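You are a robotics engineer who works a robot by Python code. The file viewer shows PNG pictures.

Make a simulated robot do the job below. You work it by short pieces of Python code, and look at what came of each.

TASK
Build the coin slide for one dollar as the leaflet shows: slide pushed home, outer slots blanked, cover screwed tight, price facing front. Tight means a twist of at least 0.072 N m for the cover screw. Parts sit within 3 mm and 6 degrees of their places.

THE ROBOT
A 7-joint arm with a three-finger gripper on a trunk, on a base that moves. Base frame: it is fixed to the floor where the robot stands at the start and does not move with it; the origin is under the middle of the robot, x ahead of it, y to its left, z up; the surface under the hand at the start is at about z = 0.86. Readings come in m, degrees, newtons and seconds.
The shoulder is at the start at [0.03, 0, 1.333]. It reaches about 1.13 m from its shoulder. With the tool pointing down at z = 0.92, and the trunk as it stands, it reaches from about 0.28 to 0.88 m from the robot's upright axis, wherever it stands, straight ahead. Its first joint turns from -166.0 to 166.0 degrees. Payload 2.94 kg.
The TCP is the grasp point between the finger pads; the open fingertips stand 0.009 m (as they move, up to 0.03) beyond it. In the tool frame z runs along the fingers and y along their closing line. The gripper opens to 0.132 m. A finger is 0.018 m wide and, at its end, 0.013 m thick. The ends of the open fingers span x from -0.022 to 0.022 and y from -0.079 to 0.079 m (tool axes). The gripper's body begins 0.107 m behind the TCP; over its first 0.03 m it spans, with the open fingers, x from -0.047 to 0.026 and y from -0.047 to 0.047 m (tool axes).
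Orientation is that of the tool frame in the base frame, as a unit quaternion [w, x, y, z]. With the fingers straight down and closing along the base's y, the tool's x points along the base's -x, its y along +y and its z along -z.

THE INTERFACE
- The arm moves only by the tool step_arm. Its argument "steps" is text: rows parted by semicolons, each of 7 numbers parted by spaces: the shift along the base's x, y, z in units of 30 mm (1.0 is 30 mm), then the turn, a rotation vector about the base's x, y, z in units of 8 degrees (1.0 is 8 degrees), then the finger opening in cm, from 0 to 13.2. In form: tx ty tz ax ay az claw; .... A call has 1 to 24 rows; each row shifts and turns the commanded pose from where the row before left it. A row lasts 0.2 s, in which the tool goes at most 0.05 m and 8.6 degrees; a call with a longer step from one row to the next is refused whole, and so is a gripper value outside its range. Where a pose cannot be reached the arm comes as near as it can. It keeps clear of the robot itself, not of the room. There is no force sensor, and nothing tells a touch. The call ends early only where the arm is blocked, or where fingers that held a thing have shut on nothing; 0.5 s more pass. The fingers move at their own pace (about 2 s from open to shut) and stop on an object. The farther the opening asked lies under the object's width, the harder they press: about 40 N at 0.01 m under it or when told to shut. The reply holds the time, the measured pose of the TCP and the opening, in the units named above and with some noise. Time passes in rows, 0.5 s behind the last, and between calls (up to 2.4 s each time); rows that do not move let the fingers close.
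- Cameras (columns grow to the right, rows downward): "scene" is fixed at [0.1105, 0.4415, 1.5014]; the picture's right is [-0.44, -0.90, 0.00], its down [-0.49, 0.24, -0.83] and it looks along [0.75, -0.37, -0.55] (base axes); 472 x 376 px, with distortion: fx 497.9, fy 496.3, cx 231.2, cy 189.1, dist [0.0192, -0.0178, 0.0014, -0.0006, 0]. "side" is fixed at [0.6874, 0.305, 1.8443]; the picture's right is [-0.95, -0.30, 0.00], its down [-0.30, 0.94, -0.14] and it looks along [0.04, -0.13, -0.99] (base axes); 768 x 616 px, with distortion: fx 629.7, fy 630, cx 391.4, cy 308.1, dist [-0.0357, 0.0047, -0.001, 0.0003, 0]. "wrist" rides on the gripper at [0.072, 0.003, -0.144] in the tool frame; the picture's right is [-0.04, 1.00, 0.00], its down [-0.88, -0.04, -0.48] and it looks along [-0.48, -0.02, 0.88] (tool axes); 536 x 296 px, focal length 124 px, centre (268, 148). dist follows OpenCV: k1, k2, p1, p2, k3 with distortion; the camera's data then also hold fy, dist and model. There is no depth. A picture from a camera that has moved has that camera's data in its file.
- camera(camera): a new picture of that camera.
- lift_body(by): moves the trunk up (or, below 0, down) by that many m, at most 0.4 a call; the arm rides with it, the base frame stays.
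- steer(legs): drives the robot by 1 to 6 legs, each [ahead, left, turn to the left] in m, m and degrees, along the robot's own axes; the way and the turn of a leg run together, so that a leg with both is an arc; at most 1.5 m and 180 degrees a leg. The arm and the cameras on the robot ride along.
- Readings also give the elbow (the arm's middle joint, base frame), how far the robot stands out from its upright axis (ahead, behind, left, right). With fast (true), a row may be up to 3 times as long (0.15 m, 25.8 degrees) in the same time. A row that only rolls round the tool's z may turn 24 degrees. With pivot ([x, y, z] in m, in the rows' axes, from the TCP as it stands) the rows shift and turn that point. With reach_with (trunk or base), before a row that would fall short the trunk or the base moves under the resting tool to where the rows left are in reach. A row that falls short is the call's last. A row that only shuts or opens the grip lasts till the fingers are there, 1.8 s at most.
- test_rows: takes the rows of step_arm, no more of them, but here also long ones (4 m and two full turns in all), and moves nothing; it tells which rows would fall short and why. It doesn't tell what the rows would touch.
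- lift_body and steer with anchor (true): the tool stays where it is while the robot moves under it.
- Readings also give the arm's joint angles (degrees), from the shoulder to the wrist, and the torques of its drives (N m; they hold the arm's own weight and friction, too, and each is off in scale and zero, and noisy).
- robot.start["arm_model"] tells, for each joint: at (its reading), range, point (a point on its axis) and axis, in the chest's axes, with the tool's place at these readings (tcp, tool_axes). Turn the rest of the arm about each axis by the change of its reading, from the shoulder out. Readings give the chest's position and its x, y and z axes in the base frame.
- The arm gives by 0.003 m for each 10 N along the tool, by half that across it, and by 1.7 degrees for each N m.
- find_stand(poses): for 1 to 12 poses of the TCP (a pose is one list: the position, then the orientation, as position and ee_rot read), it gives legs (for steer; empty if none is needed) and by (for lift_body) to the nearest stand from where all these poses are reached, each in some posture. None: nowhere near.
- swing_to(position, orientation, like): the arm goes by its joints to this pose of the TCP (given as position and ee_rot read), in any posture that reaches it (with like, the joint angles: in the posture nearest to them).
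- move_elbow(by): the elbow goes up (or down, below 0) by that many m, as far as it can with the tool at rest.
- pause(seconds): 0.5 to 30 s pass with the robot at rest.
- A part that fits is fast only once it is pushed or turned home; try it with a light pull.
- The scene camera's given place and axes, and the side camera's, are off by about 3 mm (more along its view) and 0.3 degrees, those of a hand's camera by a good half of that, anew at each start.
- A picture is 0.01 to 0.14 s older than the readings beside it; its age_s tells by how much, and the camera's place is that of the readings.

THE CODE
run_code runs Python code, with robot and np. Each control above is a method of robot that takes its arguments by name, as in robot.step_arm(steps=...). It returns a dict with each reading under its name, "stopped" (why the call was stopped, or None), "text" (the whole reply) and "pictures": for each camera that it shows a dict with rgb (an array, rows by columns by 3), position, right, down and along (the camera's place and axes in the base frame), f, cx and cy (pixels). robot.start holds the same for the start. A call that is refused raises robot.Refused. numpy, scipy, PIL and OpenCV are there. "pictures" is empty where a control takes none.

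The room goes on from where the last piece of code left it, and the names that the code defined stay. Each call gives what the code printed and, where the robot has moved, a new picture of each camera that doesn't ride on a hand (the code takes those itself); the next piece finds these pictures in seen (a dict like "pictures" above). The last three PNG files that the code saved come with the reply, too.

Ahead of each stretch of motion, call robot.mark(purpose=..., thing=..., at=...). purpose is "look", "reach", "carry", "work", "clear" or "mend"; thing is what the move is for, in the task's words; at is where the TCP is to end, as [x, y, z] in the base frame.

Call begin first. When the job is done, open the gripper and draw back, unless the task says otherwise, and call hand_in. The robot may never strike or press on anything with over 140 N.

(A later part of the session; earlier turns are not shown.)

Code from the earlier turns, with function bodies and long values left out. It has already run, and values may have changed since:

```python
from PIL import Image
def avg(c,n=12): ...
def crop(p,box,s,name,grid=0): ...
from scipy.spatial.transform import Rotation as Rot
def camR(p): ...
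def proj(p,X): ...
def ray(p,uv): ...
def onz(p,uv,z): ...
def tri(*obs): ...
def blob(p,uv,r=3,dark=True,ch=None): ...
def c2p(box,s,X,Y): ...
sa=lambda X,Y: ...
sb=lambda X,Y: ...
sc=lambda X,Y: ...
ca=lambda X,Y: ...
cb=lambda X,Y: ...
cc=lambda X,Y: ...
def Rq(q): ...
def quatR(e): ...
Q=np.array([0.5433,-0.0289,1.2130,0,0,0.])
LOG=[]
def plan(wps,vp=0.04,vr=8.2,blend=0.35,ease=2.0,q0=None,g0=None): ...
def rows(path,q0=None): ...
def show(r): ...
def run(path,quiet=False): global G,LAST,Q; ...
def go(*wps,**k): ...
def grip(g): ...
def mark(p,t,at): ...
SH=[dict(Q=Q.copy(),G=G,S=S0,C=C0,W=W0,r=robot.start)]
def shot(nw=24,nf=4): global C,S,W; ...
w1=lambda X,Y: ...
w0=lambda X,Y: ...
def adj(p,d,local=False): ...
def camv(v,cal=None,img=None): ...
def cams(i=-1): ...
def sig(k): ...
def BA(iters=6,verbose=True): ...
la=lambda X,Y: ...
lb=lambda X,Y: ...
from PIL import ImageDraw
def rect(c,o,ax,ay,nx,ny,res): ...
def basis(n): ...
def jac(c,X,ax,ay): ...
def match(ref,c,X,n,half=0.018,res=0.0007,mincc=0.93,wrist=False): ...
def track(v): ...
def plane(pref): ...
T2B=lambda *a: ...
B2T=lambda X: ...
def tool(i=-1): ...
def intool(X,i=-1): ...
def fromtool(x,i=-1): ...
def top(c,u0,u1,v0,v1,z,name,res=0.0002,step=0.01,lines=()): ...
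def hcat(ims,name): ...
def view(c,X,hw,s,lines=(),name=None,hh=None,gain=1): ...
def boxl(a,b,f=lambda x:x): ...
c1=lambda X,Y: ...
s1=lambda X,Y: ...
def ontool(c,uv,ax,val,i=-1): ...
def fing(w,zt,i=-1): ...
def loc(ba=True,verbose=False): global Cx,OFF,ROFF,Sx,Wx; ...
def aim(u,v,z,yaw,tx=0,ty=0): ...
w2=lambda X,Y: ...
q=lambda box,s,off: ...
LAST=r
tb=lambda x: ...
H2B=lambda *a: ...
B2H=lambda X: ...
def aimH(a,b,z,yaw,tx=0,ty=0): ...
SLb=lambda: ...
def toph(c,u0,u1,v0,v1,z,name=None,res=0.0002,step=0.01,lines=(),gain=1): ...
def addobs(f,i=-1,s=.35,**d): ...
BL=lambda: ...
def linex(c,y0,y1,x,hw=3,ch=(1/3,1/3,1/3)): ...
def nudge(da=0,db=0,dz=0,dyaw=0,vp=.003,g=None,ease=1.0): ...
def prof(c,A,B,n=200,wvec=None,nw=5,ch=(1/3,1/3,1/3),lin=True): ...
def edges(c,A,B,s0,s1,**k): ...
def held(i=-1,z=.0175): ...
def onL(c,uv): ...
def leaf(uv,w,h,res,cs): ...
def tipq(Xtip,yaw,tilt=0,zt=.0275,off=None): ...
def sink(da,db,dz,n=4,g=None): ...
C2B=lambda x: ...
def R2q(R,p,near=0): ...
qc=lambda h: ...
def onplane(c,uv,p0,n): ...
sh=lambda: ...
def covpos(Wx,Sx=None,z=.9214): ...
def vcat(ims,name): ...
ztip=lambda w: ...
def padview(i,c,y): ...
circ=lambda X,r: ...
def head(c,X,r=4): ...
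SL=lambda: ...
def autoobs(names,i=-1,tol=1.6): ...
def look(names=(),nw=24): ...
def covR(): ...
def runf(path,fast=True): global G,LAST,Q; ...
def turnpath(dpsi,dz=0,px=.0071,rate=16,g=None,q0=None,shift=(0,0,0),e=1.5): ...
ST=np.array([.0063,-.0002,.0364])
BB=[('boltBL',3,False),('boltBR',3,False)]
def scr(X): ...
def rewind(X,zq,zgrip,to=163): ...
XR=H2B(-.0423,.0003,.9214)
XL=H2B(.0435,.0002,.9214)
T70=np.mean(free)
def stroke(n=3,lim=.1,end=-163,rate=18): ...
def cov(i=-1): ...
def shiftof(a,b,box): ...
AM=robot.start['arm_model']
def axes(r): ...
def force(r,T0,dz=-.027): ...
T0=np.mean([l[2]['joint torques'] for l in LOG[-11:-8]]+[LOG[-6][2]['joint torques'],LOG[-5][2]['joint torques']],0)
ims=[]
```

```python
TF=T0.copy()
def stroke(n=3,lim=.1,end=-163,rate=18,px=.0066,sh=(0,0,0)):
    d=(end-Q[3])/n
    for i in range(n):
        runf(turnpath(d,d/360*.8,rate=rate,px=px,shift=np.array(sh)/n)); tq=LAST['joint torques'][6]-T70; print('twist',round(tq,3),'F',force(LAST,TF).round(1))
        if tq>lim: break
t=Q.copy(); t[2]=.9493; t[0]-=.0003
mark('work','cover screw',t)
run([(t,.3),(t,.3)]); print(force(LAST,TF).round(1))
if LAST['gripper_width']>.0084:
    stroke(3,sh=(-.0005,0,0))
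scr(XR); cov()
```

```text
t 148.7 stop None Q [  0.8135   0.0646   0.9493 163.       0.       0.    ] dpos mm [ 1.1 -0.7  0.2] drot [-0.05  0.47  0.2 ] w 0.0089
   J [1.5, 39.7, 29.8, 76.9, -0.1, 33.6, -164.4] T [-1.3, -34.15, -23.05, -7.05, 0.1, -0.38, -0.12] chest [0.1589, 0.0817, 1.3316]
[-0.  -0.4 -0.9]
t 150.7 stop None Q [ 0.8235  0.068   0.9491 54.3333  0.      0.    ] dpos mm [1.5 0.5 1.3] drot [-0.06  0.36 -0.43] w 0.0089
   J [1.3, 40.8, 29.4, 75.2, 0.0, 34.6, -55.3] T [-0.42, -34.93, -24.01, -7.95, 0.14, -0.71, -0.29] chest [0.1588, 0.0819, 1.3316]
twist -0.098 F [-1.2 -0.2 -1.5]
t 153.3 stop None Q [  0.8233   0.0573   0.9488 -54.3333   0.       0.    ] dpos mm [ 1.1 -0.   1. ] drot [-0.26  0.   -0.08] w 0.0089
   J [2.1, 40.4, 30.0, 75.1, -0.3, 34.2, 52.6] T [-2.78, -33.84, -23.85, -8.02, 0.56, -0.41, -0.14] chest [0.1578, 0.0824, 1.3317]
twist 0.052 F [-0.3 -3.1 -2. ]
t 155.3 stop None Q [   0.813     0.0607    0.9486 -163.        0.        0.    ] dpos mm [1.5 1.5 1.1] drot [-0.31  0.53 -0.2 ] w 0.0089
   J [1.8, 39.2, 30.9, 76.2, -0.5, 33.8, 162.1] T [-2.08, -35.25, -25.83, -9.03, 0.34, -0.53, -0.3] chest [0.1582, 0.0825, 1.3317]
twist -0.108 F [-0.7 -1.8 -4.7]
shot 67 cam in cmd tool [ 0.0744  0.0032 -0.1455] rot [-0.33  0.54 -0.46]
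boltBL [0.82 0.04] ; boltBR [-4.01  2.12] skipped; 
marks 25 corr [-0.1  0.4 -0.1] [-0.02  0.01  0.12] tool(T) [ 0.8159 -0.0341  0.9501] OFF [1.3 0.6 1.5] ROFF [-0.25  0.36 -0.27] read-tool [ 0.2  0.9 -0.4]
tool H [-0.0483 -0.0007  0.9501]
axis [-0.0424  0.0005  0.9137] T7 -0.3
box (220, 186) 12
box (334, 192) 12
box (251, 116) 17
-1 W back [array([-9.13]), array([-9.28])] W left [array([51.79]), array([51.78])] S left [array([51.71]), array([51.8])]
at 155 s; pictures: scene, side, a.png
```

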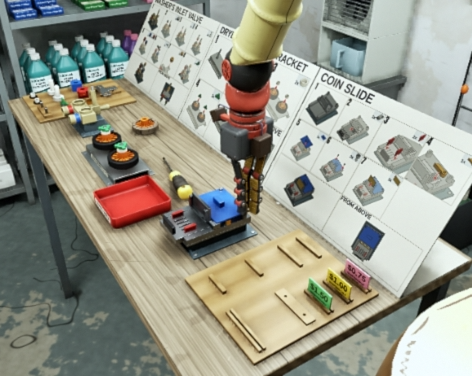

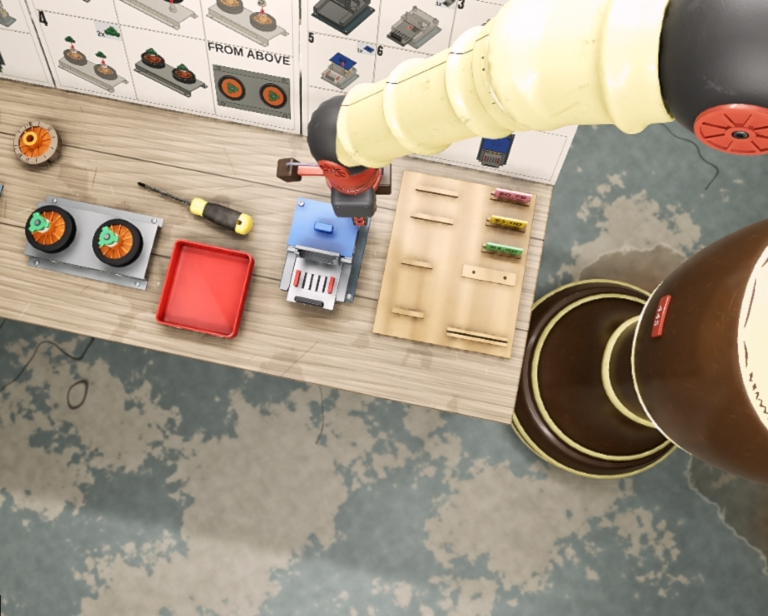

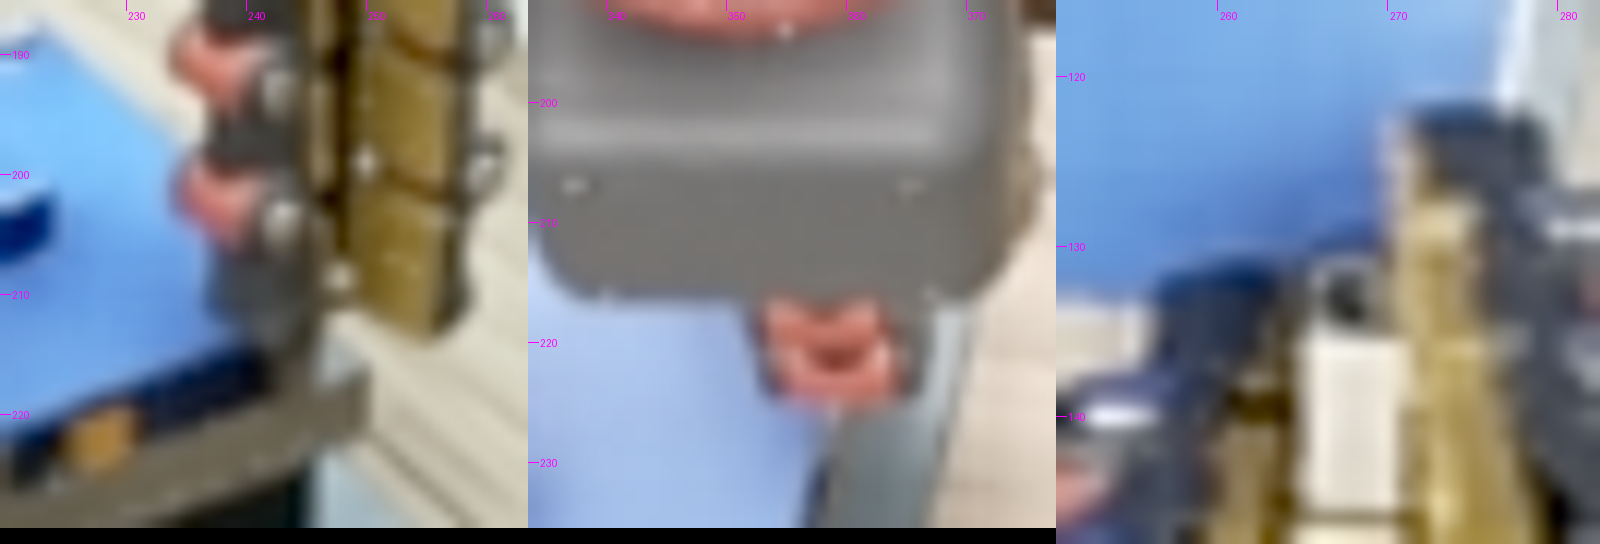

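```python
r=robot.camera(camera='wrist'); print([k for k in r])
def tw(n=4):
    rs=[robot.pause(seconds=.5) for _ in range(n)]; T=np.array([r['joint torques'] for r in rs]); m=dict(rs[-1]); m['joint torques']=T.mean(0)
    print('twist',(T[:,6]-T70).round(2),'mean',round(T[:,6].mean()-T70,3),'F',force(m,TF).round(1),'w',rs[-1]['gripper_width'],'t',rs[-1]['t']); return T[:,6].mean()-T70
if 'joint torques' in r:
    T=np.array([robot.camera(camera='wrist')['joint torques'] for _ in range(20)]); print(T.mean(0),T.std(0))
else: tw(3)
```

```text
['stopped', 'text', 'taken', 'pictures']
twist [-0.03 -0.02 -0.07] mean -0.038 F [-1.1 -1.8 -4.1] w 0.0089 t 156.8
at 157 s; pictures: scene, side
```

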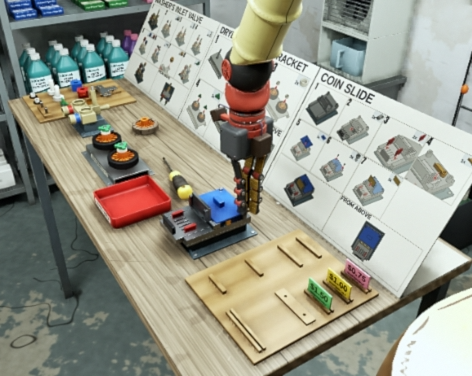

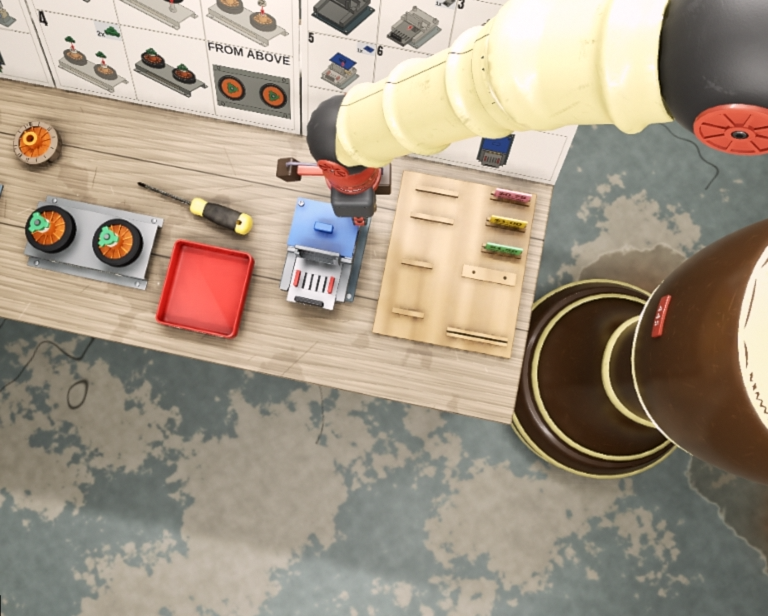

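```python
def nn(c,box,s,gain=1.6,lab=''):
    a=c['rgbf'][box[1]:box[3],box[0]:box[2]]; im=Image.fromarray((255*(a.clip(0,255)/255)**(1/gain)).astype(np.uint8)); im=im.resize((im.width*s,im.height*s),Image.NEAREST); ImageDraw.Draw(im).text((2,2),lab,fill=(255,0,255)); return im
ii=[50,51,52,53,57,58,59,60,61,62,63,64,65,66,67]
ims=[nn(SH[i]['W'],(260,125,276,139),20,lab='%d y%d'%(i,SH[i]['Q'][3])) for i in ii]
vcat([hcat(ims[k:k+5],'/tmp/x.jpg') for k in(0,5,10)],'a.png')
for i in(61,63,64,65,66,67): cov(i)
```

```text
61 W back [array([-8.04]), array([-8.17])] W left [array([50.62]), array([50.44])] S left [array([49.97]), array([49.96])]
63 W back [array([-8.58]), array([-8.53])] W left [array([50.1]), array([50.06])] S left [array([49.98]), array([49.98])]
64 W back [array([-9.09]), array([-9.28])] W left [array([51.77]), array([51.78])] S left [array([51.74]), array([51.8])]
65 W back [array([-9.1]), array([-9.28])] W left [array([51.77]), array([51.79])] S left [array([51.72]), array([51.8])]
66 W back [array([-9.7]), array([-9.75])] W left [array([51.59]), array([51.61])] S left [array([51.71]), array([51.79])]
67 W back [array([-9.13]), array([-9.28])] W left [array([51.79]), array([51.78])] S left [array([51.71]), array([51.8])]
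at 157 s; pictures: a.png
```

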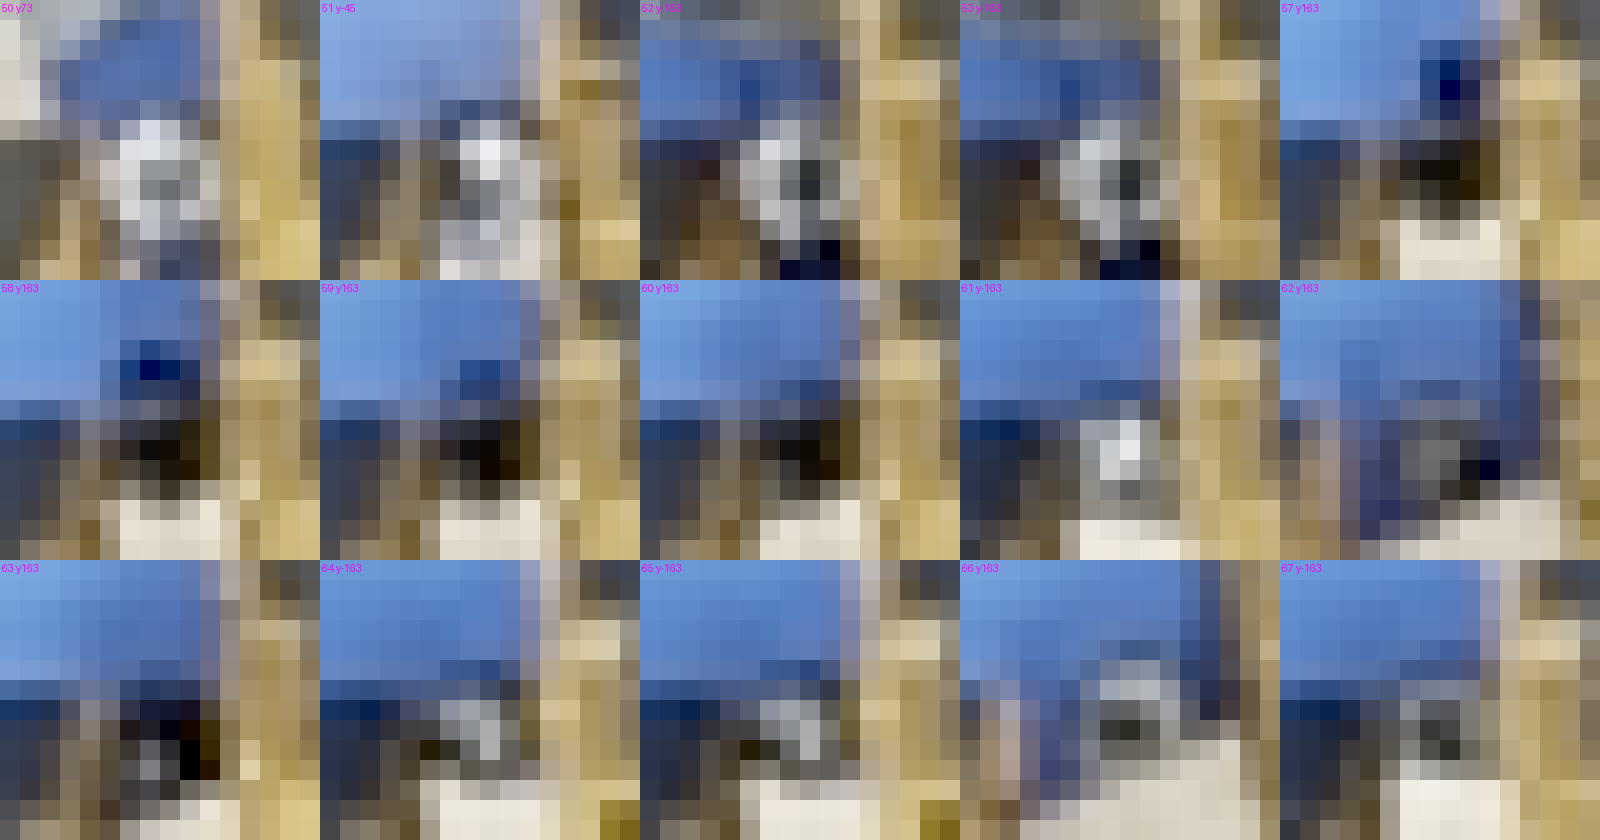

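```python
mark('reach','cover screw',[.8134,.0645,.9497])
t=Q.copy(); t[2]=.9503
run([(t,1.6),(t,1.6)])
P=turnpath(163-Q[3],-.6,rate=21,px=.0066,shift=(.0004,0,0)); runf(P); print(force(LAST,TF).round(1))
look(BB); print('screw in tool',intool(XR+[0,0,.004])*1e3); cov()
vcat([hcat([view(cams(i)[1],XR+[0,0,.005],9,26,gain=1.5) for i in(62,66,-1)],'/tmp/x.jpg'),hcat([view(cams(i)[2],XR+[0,0,.004],9,26,gain=1.6) for i in(62,66,-1)],'/tmp/x.jpg')],'b.png')
```

```text
t 158.4 stop None Q [   0.813     0.0607    0.9503 -163.        0.        0.    ] dpos mm [ 0.5 -0.5  2.1] drot [-0.11 -0.02 -0.09] w 0.0158
   J [1.9, 38.6, 31.1, 76.6, -0.1, 33.2, 161.4] T [-0.06, -32.99, -22.56, -6.7, 0.09, -0.36, -0.23] chest [0.1577, 0.0829, 1.3317]
t 162.2 stop None Q [  0.8134   0.0646   0.9497 163.       0.       0.    ] dpos mm [0.5 0.8 2.6] drot [-0.1   0.13 -0.14] w 0.0158
   J [1.5, 38.6, 31.6, 75.9, 0.0, 33.8, -164.3] T [-0.39, -32.56, -23.28, -7.24, 0.14, -0.2, -0.2] chest [0.1576, 0.0827, 1.3317]
[ 0.5 -0.2 -0.9]
shot 68 cam in cmd tool [ 0.0721  0.0014 -0.1473] rot [-0.01  0.31 -0.14]
boltBL [-0.03  0.22] ; boltBR [ 0.13 -0.22] ; 
marks 23 corr [ 0.3 -0.7  0.1] [-0.01 -0.02 -0.04] tool(T) [ 0.8162 -0.03    0.9528] OFF [0.7 0.8 3.1] ROFF [-0.05  0.09 -0.1 ] read-tool [-0.2 -0.  -0.5]
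tool H [-0.0481  0.0034  0.9528]
screw in tool [ 6.573   0.5641 27.422 ]
-1 W back [array([-9.65]), array([-9.69])] W left [array([51.6]), array([51.62])] S left [array([51.7]), array([51.81])]
box (233, 199) 26
box (233, 199) 26
box (233, 199) 26
box (258, 123) 26
box (258, 123) 26
box (259, 122) 26
at 162 s; pictures: scene, side, b.png
```

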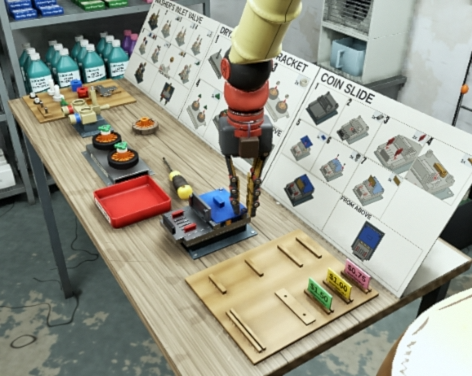

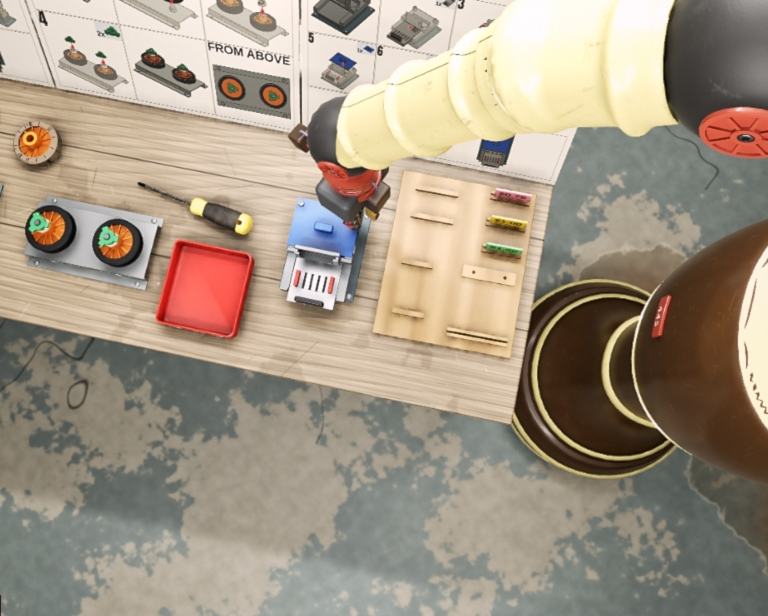

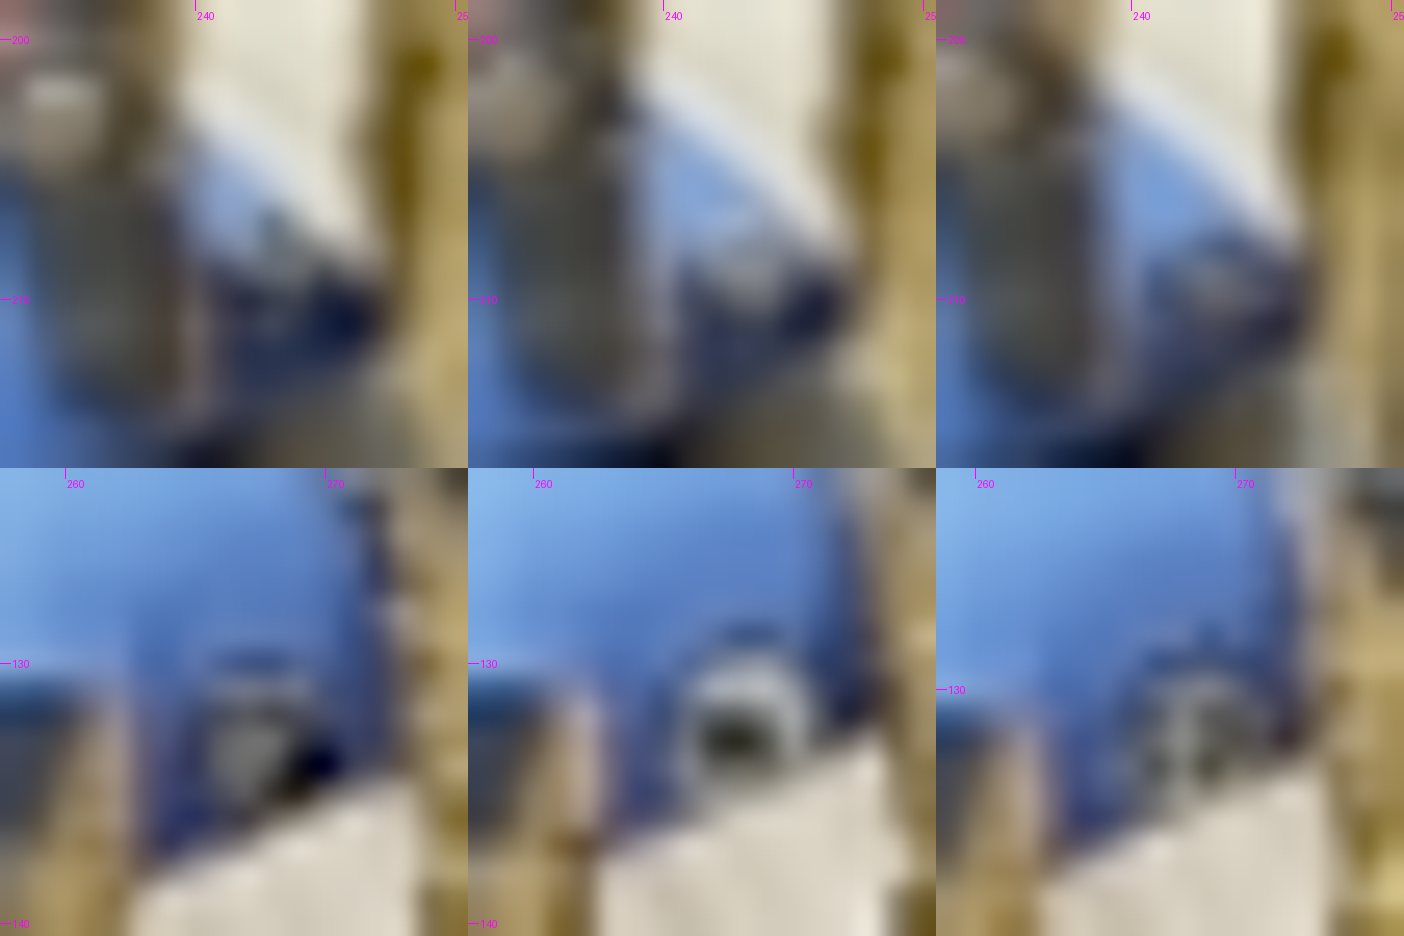

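```python
t=Q.copy(); t[:3]+=[-.0003,-.0006,-.0021]
mark('work','cover screw',t)
run([(t,1.6),(t,.3),(t,.3)]); print(force(LAST,TF).round(1))
def part(d,px=.0066,rate=18,sh=(0,0,0),p=.8):
    runf(turnpath(-d,-d/360*p,rate=rate,px=px,shift=sh)); tq=LAST['joint torques'][6]-T70; print('twist',round(tq,3),'F',force(LAST,TF).round(1)); return tq
if LAST['gripper_width']>.0084: part(80)
scr(XR)
```

```text
t 163.4 stop None Q [  0.8131   0.064    0.9476 163.       0.       0.    ] dpos mm [0.  2.1 2.7] drot [-0.06  0.36 -0.36] w 0.0086
   J [1.5, 38.8, 31.6, 75.8, -0.1, 33.7, -164.1] T [-0.38, -32.69, -23.55, -7.35, 0.23, -0.18, -0.24] chest [0.1578, 0.0827, 1.3317]
[ 0.5 -0.6 -1.3]
t 165.0 stop None Q [ 0.8202  0.0686  0.9474 83.      0.      0.    ] dpos mm [0.8 1.5 2.1] drot [-0.25 -0.07 -0.22] w 0.0086
   J [1.1, 39.4, 31.4, 74.8, -0.2, 34.0, -83.6] T [0.05, -33.62, -23.8, -8.02, 0.07, -0.17, -0.26] chest [0.1577, 0.0822, 1.332]
twist -0.068 F [ 0.6  0.3 -2.7]
shot 69 cam in cmd tool [ 0.0719  0.0026 -0.1467] rot [-0.07 -0.05 -0.25]
boltBL [0.03 0.1 ] ; boltBR [0.04 0.2 ] ; 
marks 43 corr [-0.2  1.4  0.4] [ 0.04 -0.01  0.15] tool(T) [ 0.8232 -0.0267  0.9498] OFF [0.5 0.9 2.4] ROFF [-0.23 -0.07 -0.03] read-tool [ 0.3  0.6 -0.3]
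tool H [-0.0411  0.0067  0.9498]
axis [-0.0423  0.0004  0.9135] T7 -0.26
box (220, 186) 12
box (334, 193) 12
box (251, 116) 17
at 165 s; pictures: scene, side, a.png
```

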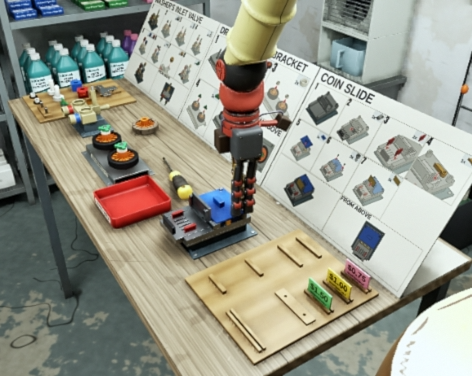

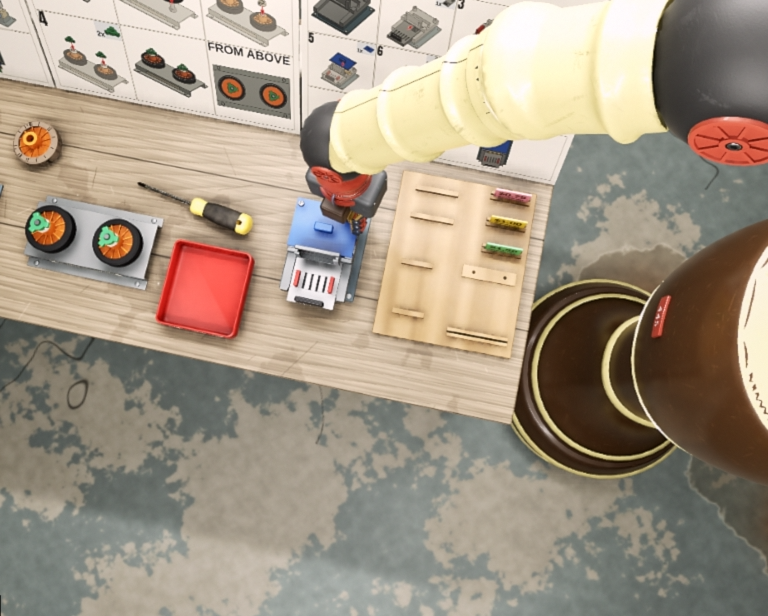

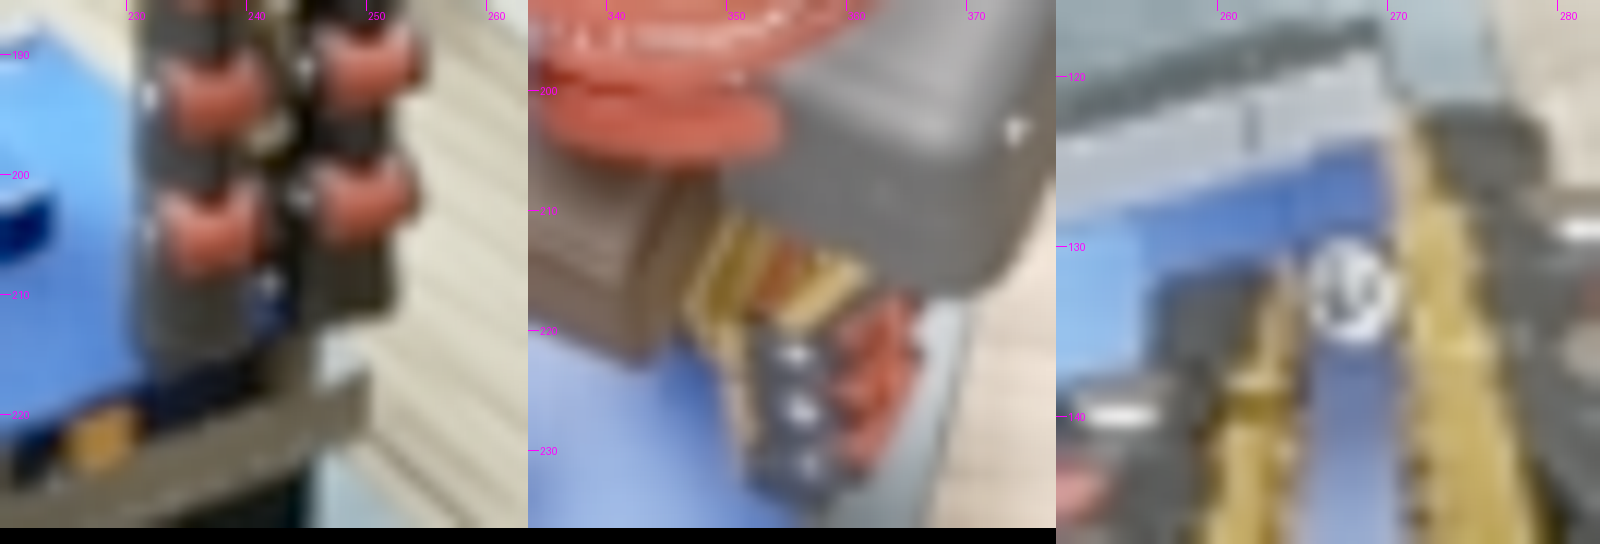

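```python
part(45,sh=(0,0,-.0004)); look(BB)
hcat([nn(SH[i]['W'],(260,125,276,139),30,gain=1,lab='%d y%d'%(i,SH[i]['Q'][3])) for i in(-2,-1)],'a.png')
```

```text
t 166.1 stop None Q [ 0.8246  0.0661  0.9469 38.      0.      0.    ] dpos mm [1.3 0.6 2.4] drot [ 0.07  0.15 -0.44] w 0.0086
   J [1.4, 39.9, 31.2, 74.0, 0.3, 34.6, -39.2] T [-0.1, -33.83, -22.39, -6.27, -0.04, 0.27, -0.24] chest [0.1589, 0.0824, 1.3323]
twist -0.048 F [ 2.2  0.7 -2.1]
shot 70 cam in cmd tool [ 0.0708  0.003  -0.1476] rot [ 0.15 -0.05 -0.39]
boltBL [-0.18  0.08] ; boltBR [ 0.16 -0.23] ; 
marks 41 corr [-0.6  0.3 -0.2] [ 0.04 -0.03  0.08] tool(T) [ 0.8272 -0.0297  0.9499] OFF [0.4 0.9 2.9] ROFF [ 0.04  0.07 -0.24] read-tool [ 0.9 -0.4 -0.6]
tool H [-0.037   0.0039  0.9499]
at 166 s; pictures: scene, side, a.png
```

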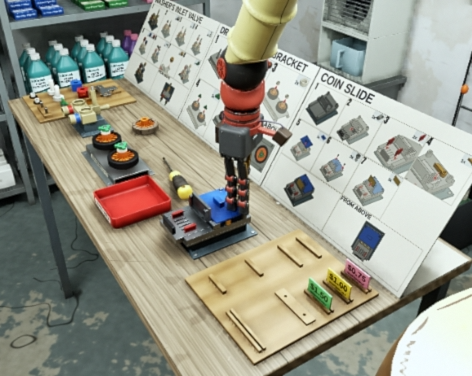

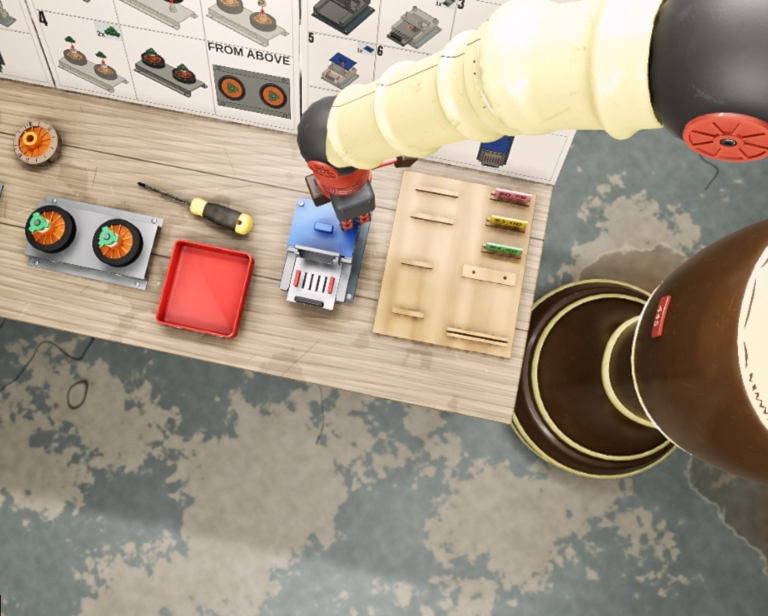

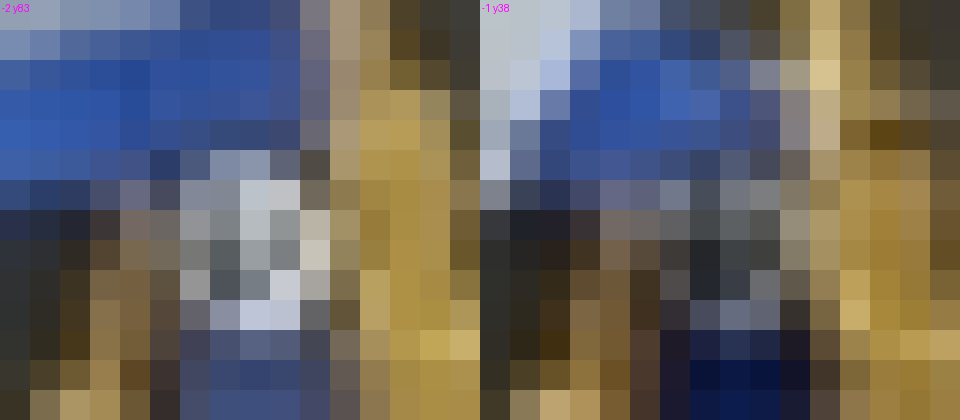

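```python
def heads(ii,box=(262,127,274,138)):
    ims=[]
    for i in ii:
        a=SH[i]['W']['rgbf'][box[1]:box[3],box[0]:box[2]]; k=150/SH[i]['W']['rgbf'][131:135,266:270].mean(); im=Image.fromarray((a*k).clip(0,255).astype(np.uint8)); im=im.resize((im.width*28,im.height*28),Image.NEAREST); ImageDraw.Draw(im).text((2,2),'%d y%d'%(i%len(SH),SH[i]['Q'][3]),fill=(255,0,255)); ims.append(im)
    return hcat(ims,'a.png')
tq=part(100,sh=(.0007,.0002,-.0003),p=1); look(BB); heads([69,70,-1])
```

```text
t 167.8 stop None Q [  0.8232   0.0564   0.9463 -62.       0.       0.    ] dpos mm [ 1.1 -1.2  3.1] drot [ 0.02  0.26 -0.52] w 0.0086
   J [2.3, 40.0, 31.3, 73.8, 0.1, 34.9, 60.2] T [-0.9, -33.14, -22.86, -7.54, 0.41, -0.8, -0.25] chest [0.1572, 0.0809, 1.3319]
twist -0.058 F [-1.5 -1.5  1.2]
shot 71 cam in cmd tool [ 0.0719  0.0041 -0.1482] rot [-0.11  0.22 -0.46]
boltBL [-1.43  4.94] skipped; boltBR [-0.04  0.33] ; 
marks 21 corr [0.1 0.3 0. ] [ 0.06 -0.    0.13] tool(T) [ 0.8243 -0.0391  0.9498] OFF [-0.   0.9  3.5] ROFF [ 0.12  0.35 -0.26] read-tool [ 1.1 -2.2 -0.4]
tool H [-0.0399 -0.0056  0.9498]
at 168 s; pictures: scene, side, a.png
```

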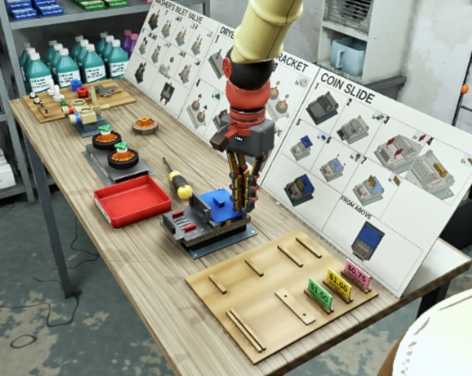

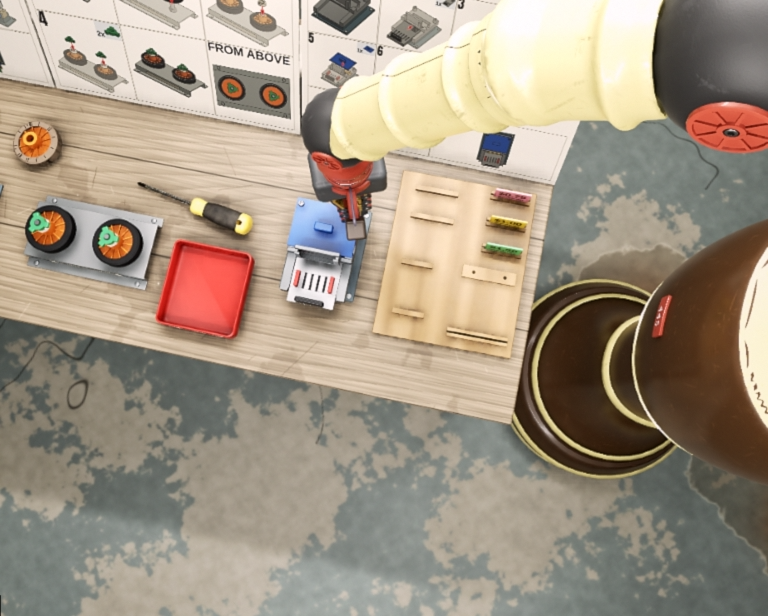

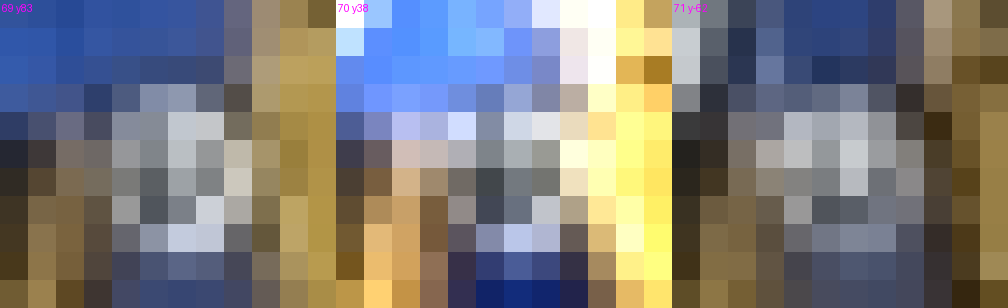

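```python
def slow(d,n,px=.0066,g=None):
    run(turnpath(-d,0,rate=d/n*1.01,px=px,e=.5,g=g)); tq=LAST['joint torques'][6]-T70; print('twist',round(tq,3),'F',force(LAST,TF).round(1)); return tq
slow(6,4); look(BB); heads([69,70,71,-1])
```

```text
t 168.8 stop None Q [  0.8226   0.0561   0.9463 -68.       0.       0.    ] dpos mm [ 1.1 -0.1  2.7] drot [-0.13  0.22 -0.08] w 0.0086
   J [2.3, 39.9, 31.4, 73.9, -0.1, 34.8, 66.0] T [-2.48, -32.83, -23.06, -7.57, 0.59, -0.97, -0.14] chest [0.1572, 0.0808, 1.3318]
twist 0.052 F [-2.2 -2.9  1.9]
shot 72 cam in cmd tool [ 0.073   0.0043 -0.1482] rot [-0.18  0.2  -0.08]
boltBL [-3.65  5.02] skipped; boltBR [-0.38 -0.11] ; 
marks 26 corr [ 0.2 -0.3 -0.1] [ 0.01  0.03 -0.02] tool(T) [ 0.8237 -0.0392  0.9498] OFF [0.1 1.  3.5] ROFF [ 0.    0.34 -0.02] read-tool [ 1.  -1.2 -0.8]
tool H [-0.0404 -0.0057  0.9498]
at 169 s; pictures: scene, side, a.png
```

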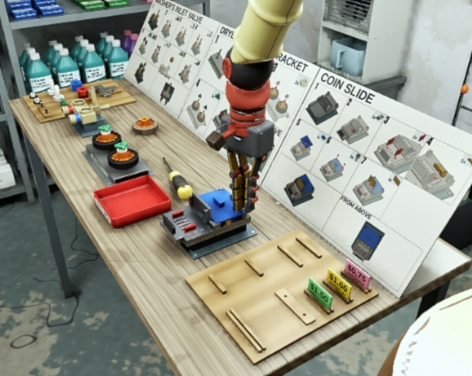

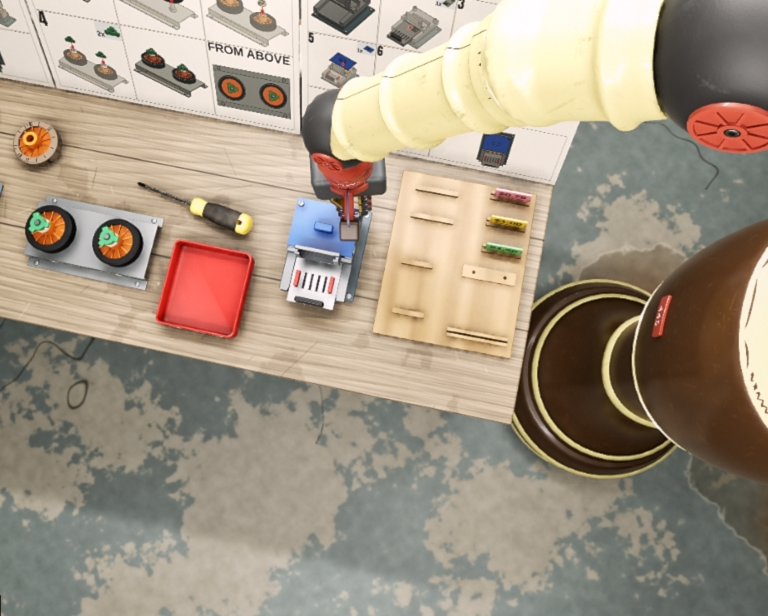

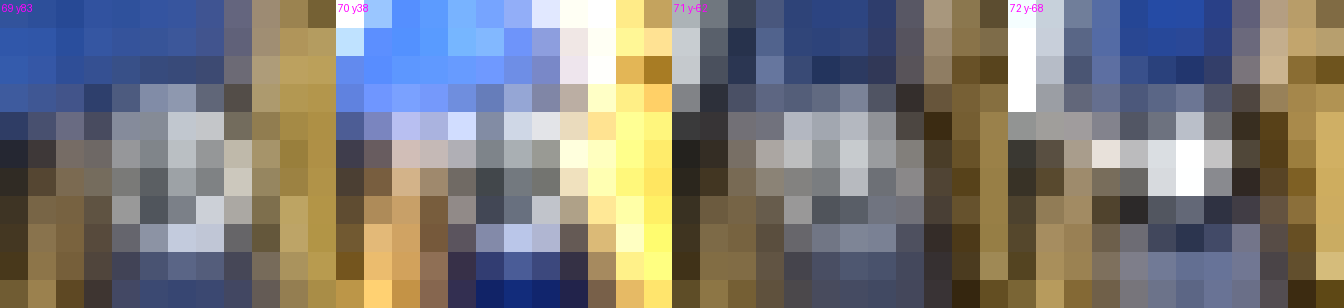

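```python
tw(4)
for i in list(range(47,54))+list(range(60,73)): print(i,SH[i]['Q'][:4],SH[i]['G'],B2H(tool(i)[0]).round(5),(B2H(fromtool([.0063,0,.026],i))*1e3).round(2),SH[i]['r']['position'][2],SH[i]['r']['gripper_width'],SH[i]['r']['joint torques'][6])
```

```text
twist [-0.03  0.03 -0.01 -0.04] mean -0.01 F [-1.8 -3.1  1.1] w 0.0086 t 170.8
47 [  0.8976   0.0743   0.9596 163.    ] 0 [0.0378 0.0024 0.9591] [ 43.51   0.03 933.08] 0.9583 0.0089 -0.21
48 [  0.8976   0.0743   0.9531 163.    ] 0 [0.0375 0.0027 0.9523] [ 43.27   0.33 926.22] 0.9515 0.0089 -0.2
49 [  0.8978   0.0741   0.9496 163.    ] 0 [0.0376 0.0025 0.9499] [ 43.35   0.16 923.91] 0.9504 0.0089 -0.2
50 [ 0.9067  0.0788  0.9481 73.    ] 0 [0.0458 0.0062 0.9496] [ 43.27   0.3  923.61] 0.9492 0.0089 -0.29
51 [  0.9093   0.067    0.9478 -45.    ] 0 [ 0.0476 -0.0045  0.9494] [ 43.51   0.42 923.46] 0.9492 0.0089 -0.19
52 [   0.8975    0.0699    0.9475 -163.    ] 0 [ 0.0373 -0.001   0.949 ] [ 43.47   0.2  922.99] 0.9477 0.0089 -0.15
53 [   0.8973    0.0694    0.952  -163.    ] 0 [ 0.0373 -0.001   0.949 ] [ 43.45   0.22 923.  ] 0.9477 0.0089 -0.18
60 [  0.8134   0.0646   0.9519 163.    ] 0 [-0.0487  0.0032  0.9524] [-42.95   0.55 926.41] 0.9517 0.0089 -0.14
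61 [   0.8137    0.0602    0.9471 -163.    ] 0 [-0.0483 -0.0007  0.9493] [-42.21   0.44 923.27] 0.9487 0.0089 -0.23
62 [  0.8137   0.0643   0.949  163.    ] 1.6 [-0.0482  0.0023  0.9502] [-42.42  -0.23 924.2 ] 0.9491 0.0156 -0.15
63 [  0.8138   0.0646   0.9483 163.    ] 0.3 [-0.0477  0.0025  0.9493] [-41.91   0.01 923.34] 0.9497 0.0094 -0.2
64 [   0.8138    0.0604    0.9475 -163.    ] 0.3 [-0.0481 -0.0007  0.9491] [-41.96   0.48 923.05] 0.9487 0.0087 -0.22
65 [   0.8138    0.0604    0.9475 -163.    ] 0.3 [-0.0481 -0.0007  0.9491] [-41.95   0.47 923.05] 0.9487 0.0087 -0.22
66 [  0.8138   0.0646   0.9497 163.    ] 1.6 [-0.048   0.0026  0.9513] [-42.33   0.19 925.22] 0.9512 0.0159 -0.2
67 [   0.813     0.0607    0.9486 -163.    ] 0.3 [-0.0483 -0.0007  0.9501] [-42.3    0.39 924.05] 0.9497 0.0089 -0.3
68 [  0.8134   0.0646   0.9497 163.    ] 1.6 [-0.0481  0.0034  0.9528] [-42.32   0.92 926.82] 0.9523 0.0158 -0.2
69 [ 0.8202  0.0686  0.9474 83.    ] 0.3 [-0.0411  0.0067  0.9498] [-42.49   0.49 923.87] 0.9495 0.0086 -0.26
70 [ 0.8246  0.0661  0.9469 38.    ] 0.3 [-0.037   0.0039  0.9499] [-42.44   0.58 923.87] 0.9493 0.0086 -0.24
71 [  0.8232   0.0564   0.9463 -62.    ] 0.3 [-0.0399 -0.0055  0.9498] [-42.36   0.38 923.84] 0.9494 0.0086 -0.25
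72 [  0.8226   0.0561   0.9463 -68.    ] 0.3 [-0.0404 -0.0057  0.9498] [-42.29   0.38 923.84] 0.949 0.0086 -0.14
at 171 s; pictures: scene, side
```

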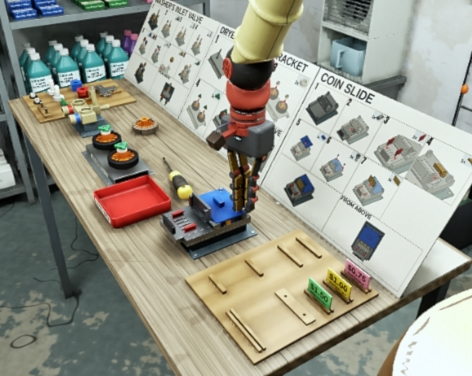

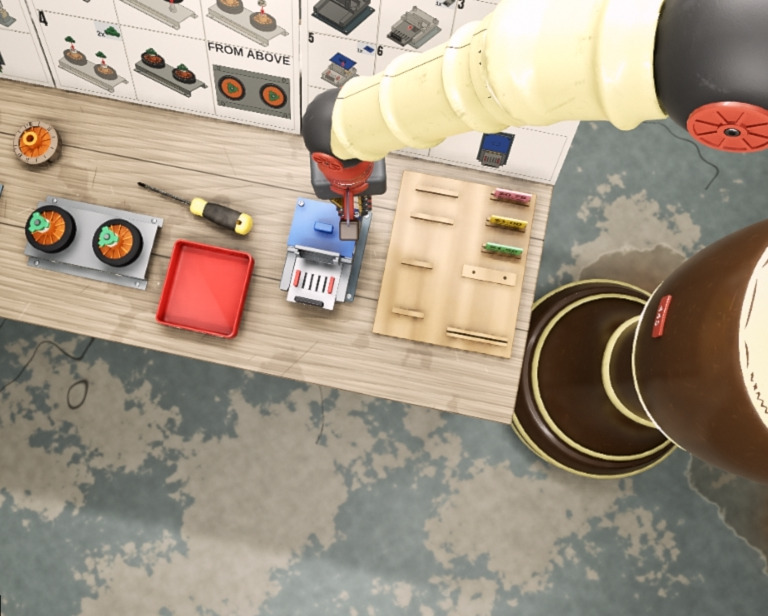

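```python
def part2(d,px=.0066,rate=16,sh=(0,0,0),p=.9,tail=(2.5,1.5,1.)):
    P=turnpath(-(d-sum(tail)),-d/360*p,rate=rate,px=px,shift=sh)
    for x in tail: P+=turnpath(-x,0,rate=10,px=px,q0=P[-1][0],e=.5)
    runf(P); tq=LAST['joint torques'][6]-T70; print('twist',round(tq,3),'F',force(LAST,TF).round(1)); return tq
part2(95,sh=(-.0008,-.001,0)); look(BB); print((B2H(fromtool([.0063,0,.026]))*1e3).round(2)); heads([67,69,70,71,-1])
```

```text
t 173.3 stop None Q [   0.813     0.0593    0.9461 -163.        0.        0.    ] dpos mm [1.  1.7 3.9] drot [-0.05  0.34 -0.32] w 0.0086
   J [1.9, 38.6, 32.3, 75.2, -0.1, 33.8, 161.5] T [-0.11, -33.64, -24.57, -8.57, 0.0, -0.84, -0.25] chest [0.158, 0.0825, 1.3318]
twist -0.058 F [-1.7  0.6 -1. ]
shot 73 cam in cmd tool [ 0.0741  0.0014 -0.1469] rot [-0.11  0.33 -0.23]
boltBL [0.64 0.08] ; boltBR [-4.52  2.62] skipped; 
marks 25 corr [-0.2 -0.4  0.6] [-0.04  0.04  0.02] tool(T) [ 0.8155 -0.0342  0.9494] OFF [0.9 1.8 3.3] ROFF [-0.05  0.19 -0.14] read-tool [ 0.1 -0.2  0.6]
tool H [-0.0487 -0.0008  0.9494]
[-42.62   0.37 923.38]
at 173 s; pictures: scene, side, a.png
```

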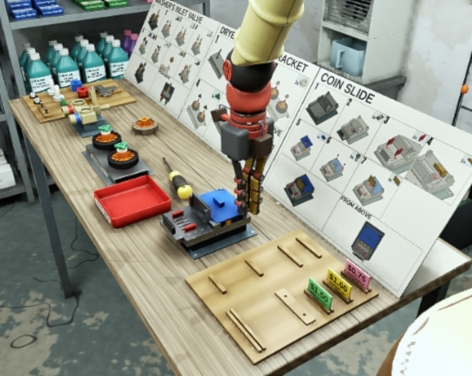

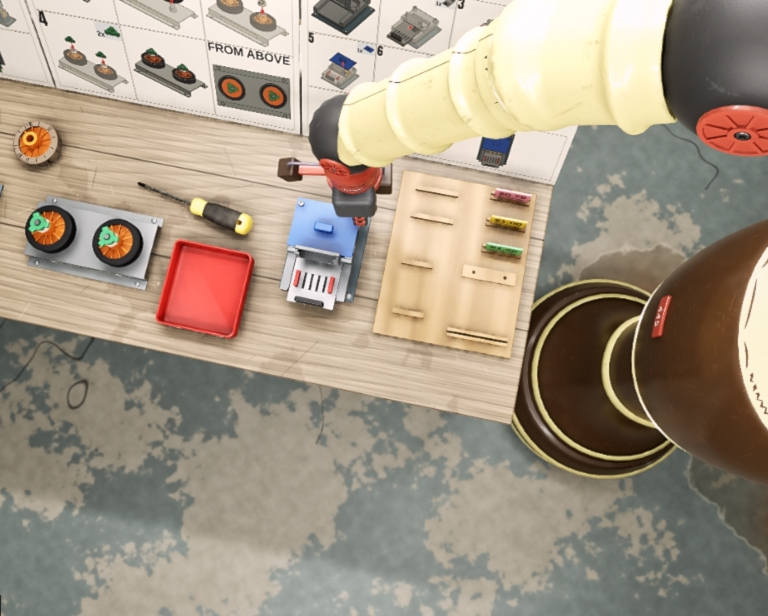

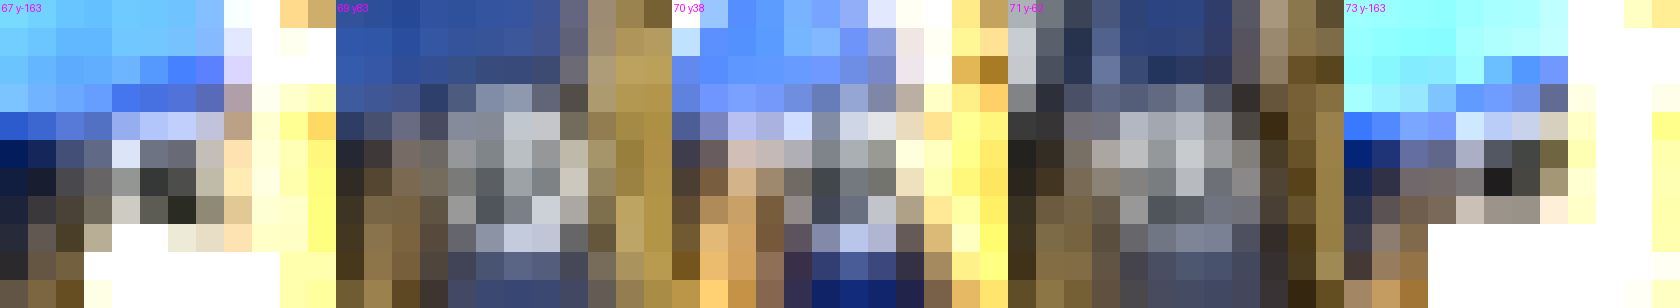

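```python
def rew(X,up=.0024,down=.0007,px=.0066,sh=(0,0,0),to=163):
    t=Q.copy(); t[2]+=up
    P=turnpath(to-Q[3],0,rate=21,px=px,shift=sh,q0=t,g=1.6); P[-1][0][2]-=down; P[-2][0][2]-=down/2
    mark('reach','cover screw',P[-1][0])
    run([(t,1.6),(t,1.6)]); runf(P); print(force(LAST,TF).round(1))
    look(BB); print('screw in tool',intool(X+[0,0,.004])*1e3)
rew(XR,sh=(0,.0005,0)); cov()
vcat([hcat([view(cams(i)[1],XR+[0,0,.005],9,22,gain=1.5,lines=[XR,XR+[0,0,.004]]) for i in(62,66,68,-1)],'/tmp/x.jpg'),hcat([view(cams(i)[2],XR+[0,0,.004],9,22,gain=1.6) for i in(62,66,68,-1)],'/tmp/x.jpg')],'b.png')
```

```text
t 174.2 stop None Q [   0.813     0.0593    0.9485 -163.        0.        0.    ] dpos mm [0.7 0.2 2.3] drot [-0.16  0.32 -0.32] w 0.0158
   J [2.0, 38.4, 32.2, 75.3, -0.2, 34.0, 161.5] T [-0.66, -32.41, -23.24, -7.29, -0.01, -0.25, -0.16] chest [0.1583, 0.0822, 1.3318]
t 178.1 stop None Q [  0.813    0.0637   0.9478 163.       0.       0.    ] dpos mm [ 1.3 -0.3  1.7] drot [-0.1   0.13  0.2 ] w 0.0158
   J [1.6, 38.2, 32.8, 75.0, 0.0, 33.9, -164.6] T [-0.61, -32.61, -23.33, -7.27, 0.09, -0.2, -0.28] chest [0.1583, 0.0822, 1.3318]
[ 0.5 -0.1 -1. ]
shot 74 cam in cmd tool [ 0.074   0.0025 -0.147 ] rot [ 0.04  0.22 -0.04]
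boltBL [-0.1   0.12] ; boltBR [ 0.29 -0.41] ; 
marks 23 corr [-1.   0.9  0.2] [-0.03  0.12  0.09] tool(T) [ 0.8156 -0.031   0.9507] OFF [0.6 0.7 2.9] ROFF [-0.02  0.13  0.12] read-tool [ 0.7 -1.  -1.2]
tool H [-0.0487  0.0024  0.9507]
screw in tool [ 6.7293 -0.5634 25.2903]
-1 W back [array([-9.69]), array([-9.83])] W left [array([51.7]), array([51.77])] S left [array([51.72]), array([51.84])]
box (233, 199) 22
box (233, 199) 22
box (233, 199) 22
box (233, 199) 22
box (258, 123) 22
box (258, 123) 22
box (259, 122) 22
box (258, 122) 22
at 178 s; pictures: scene, side, b.png
```

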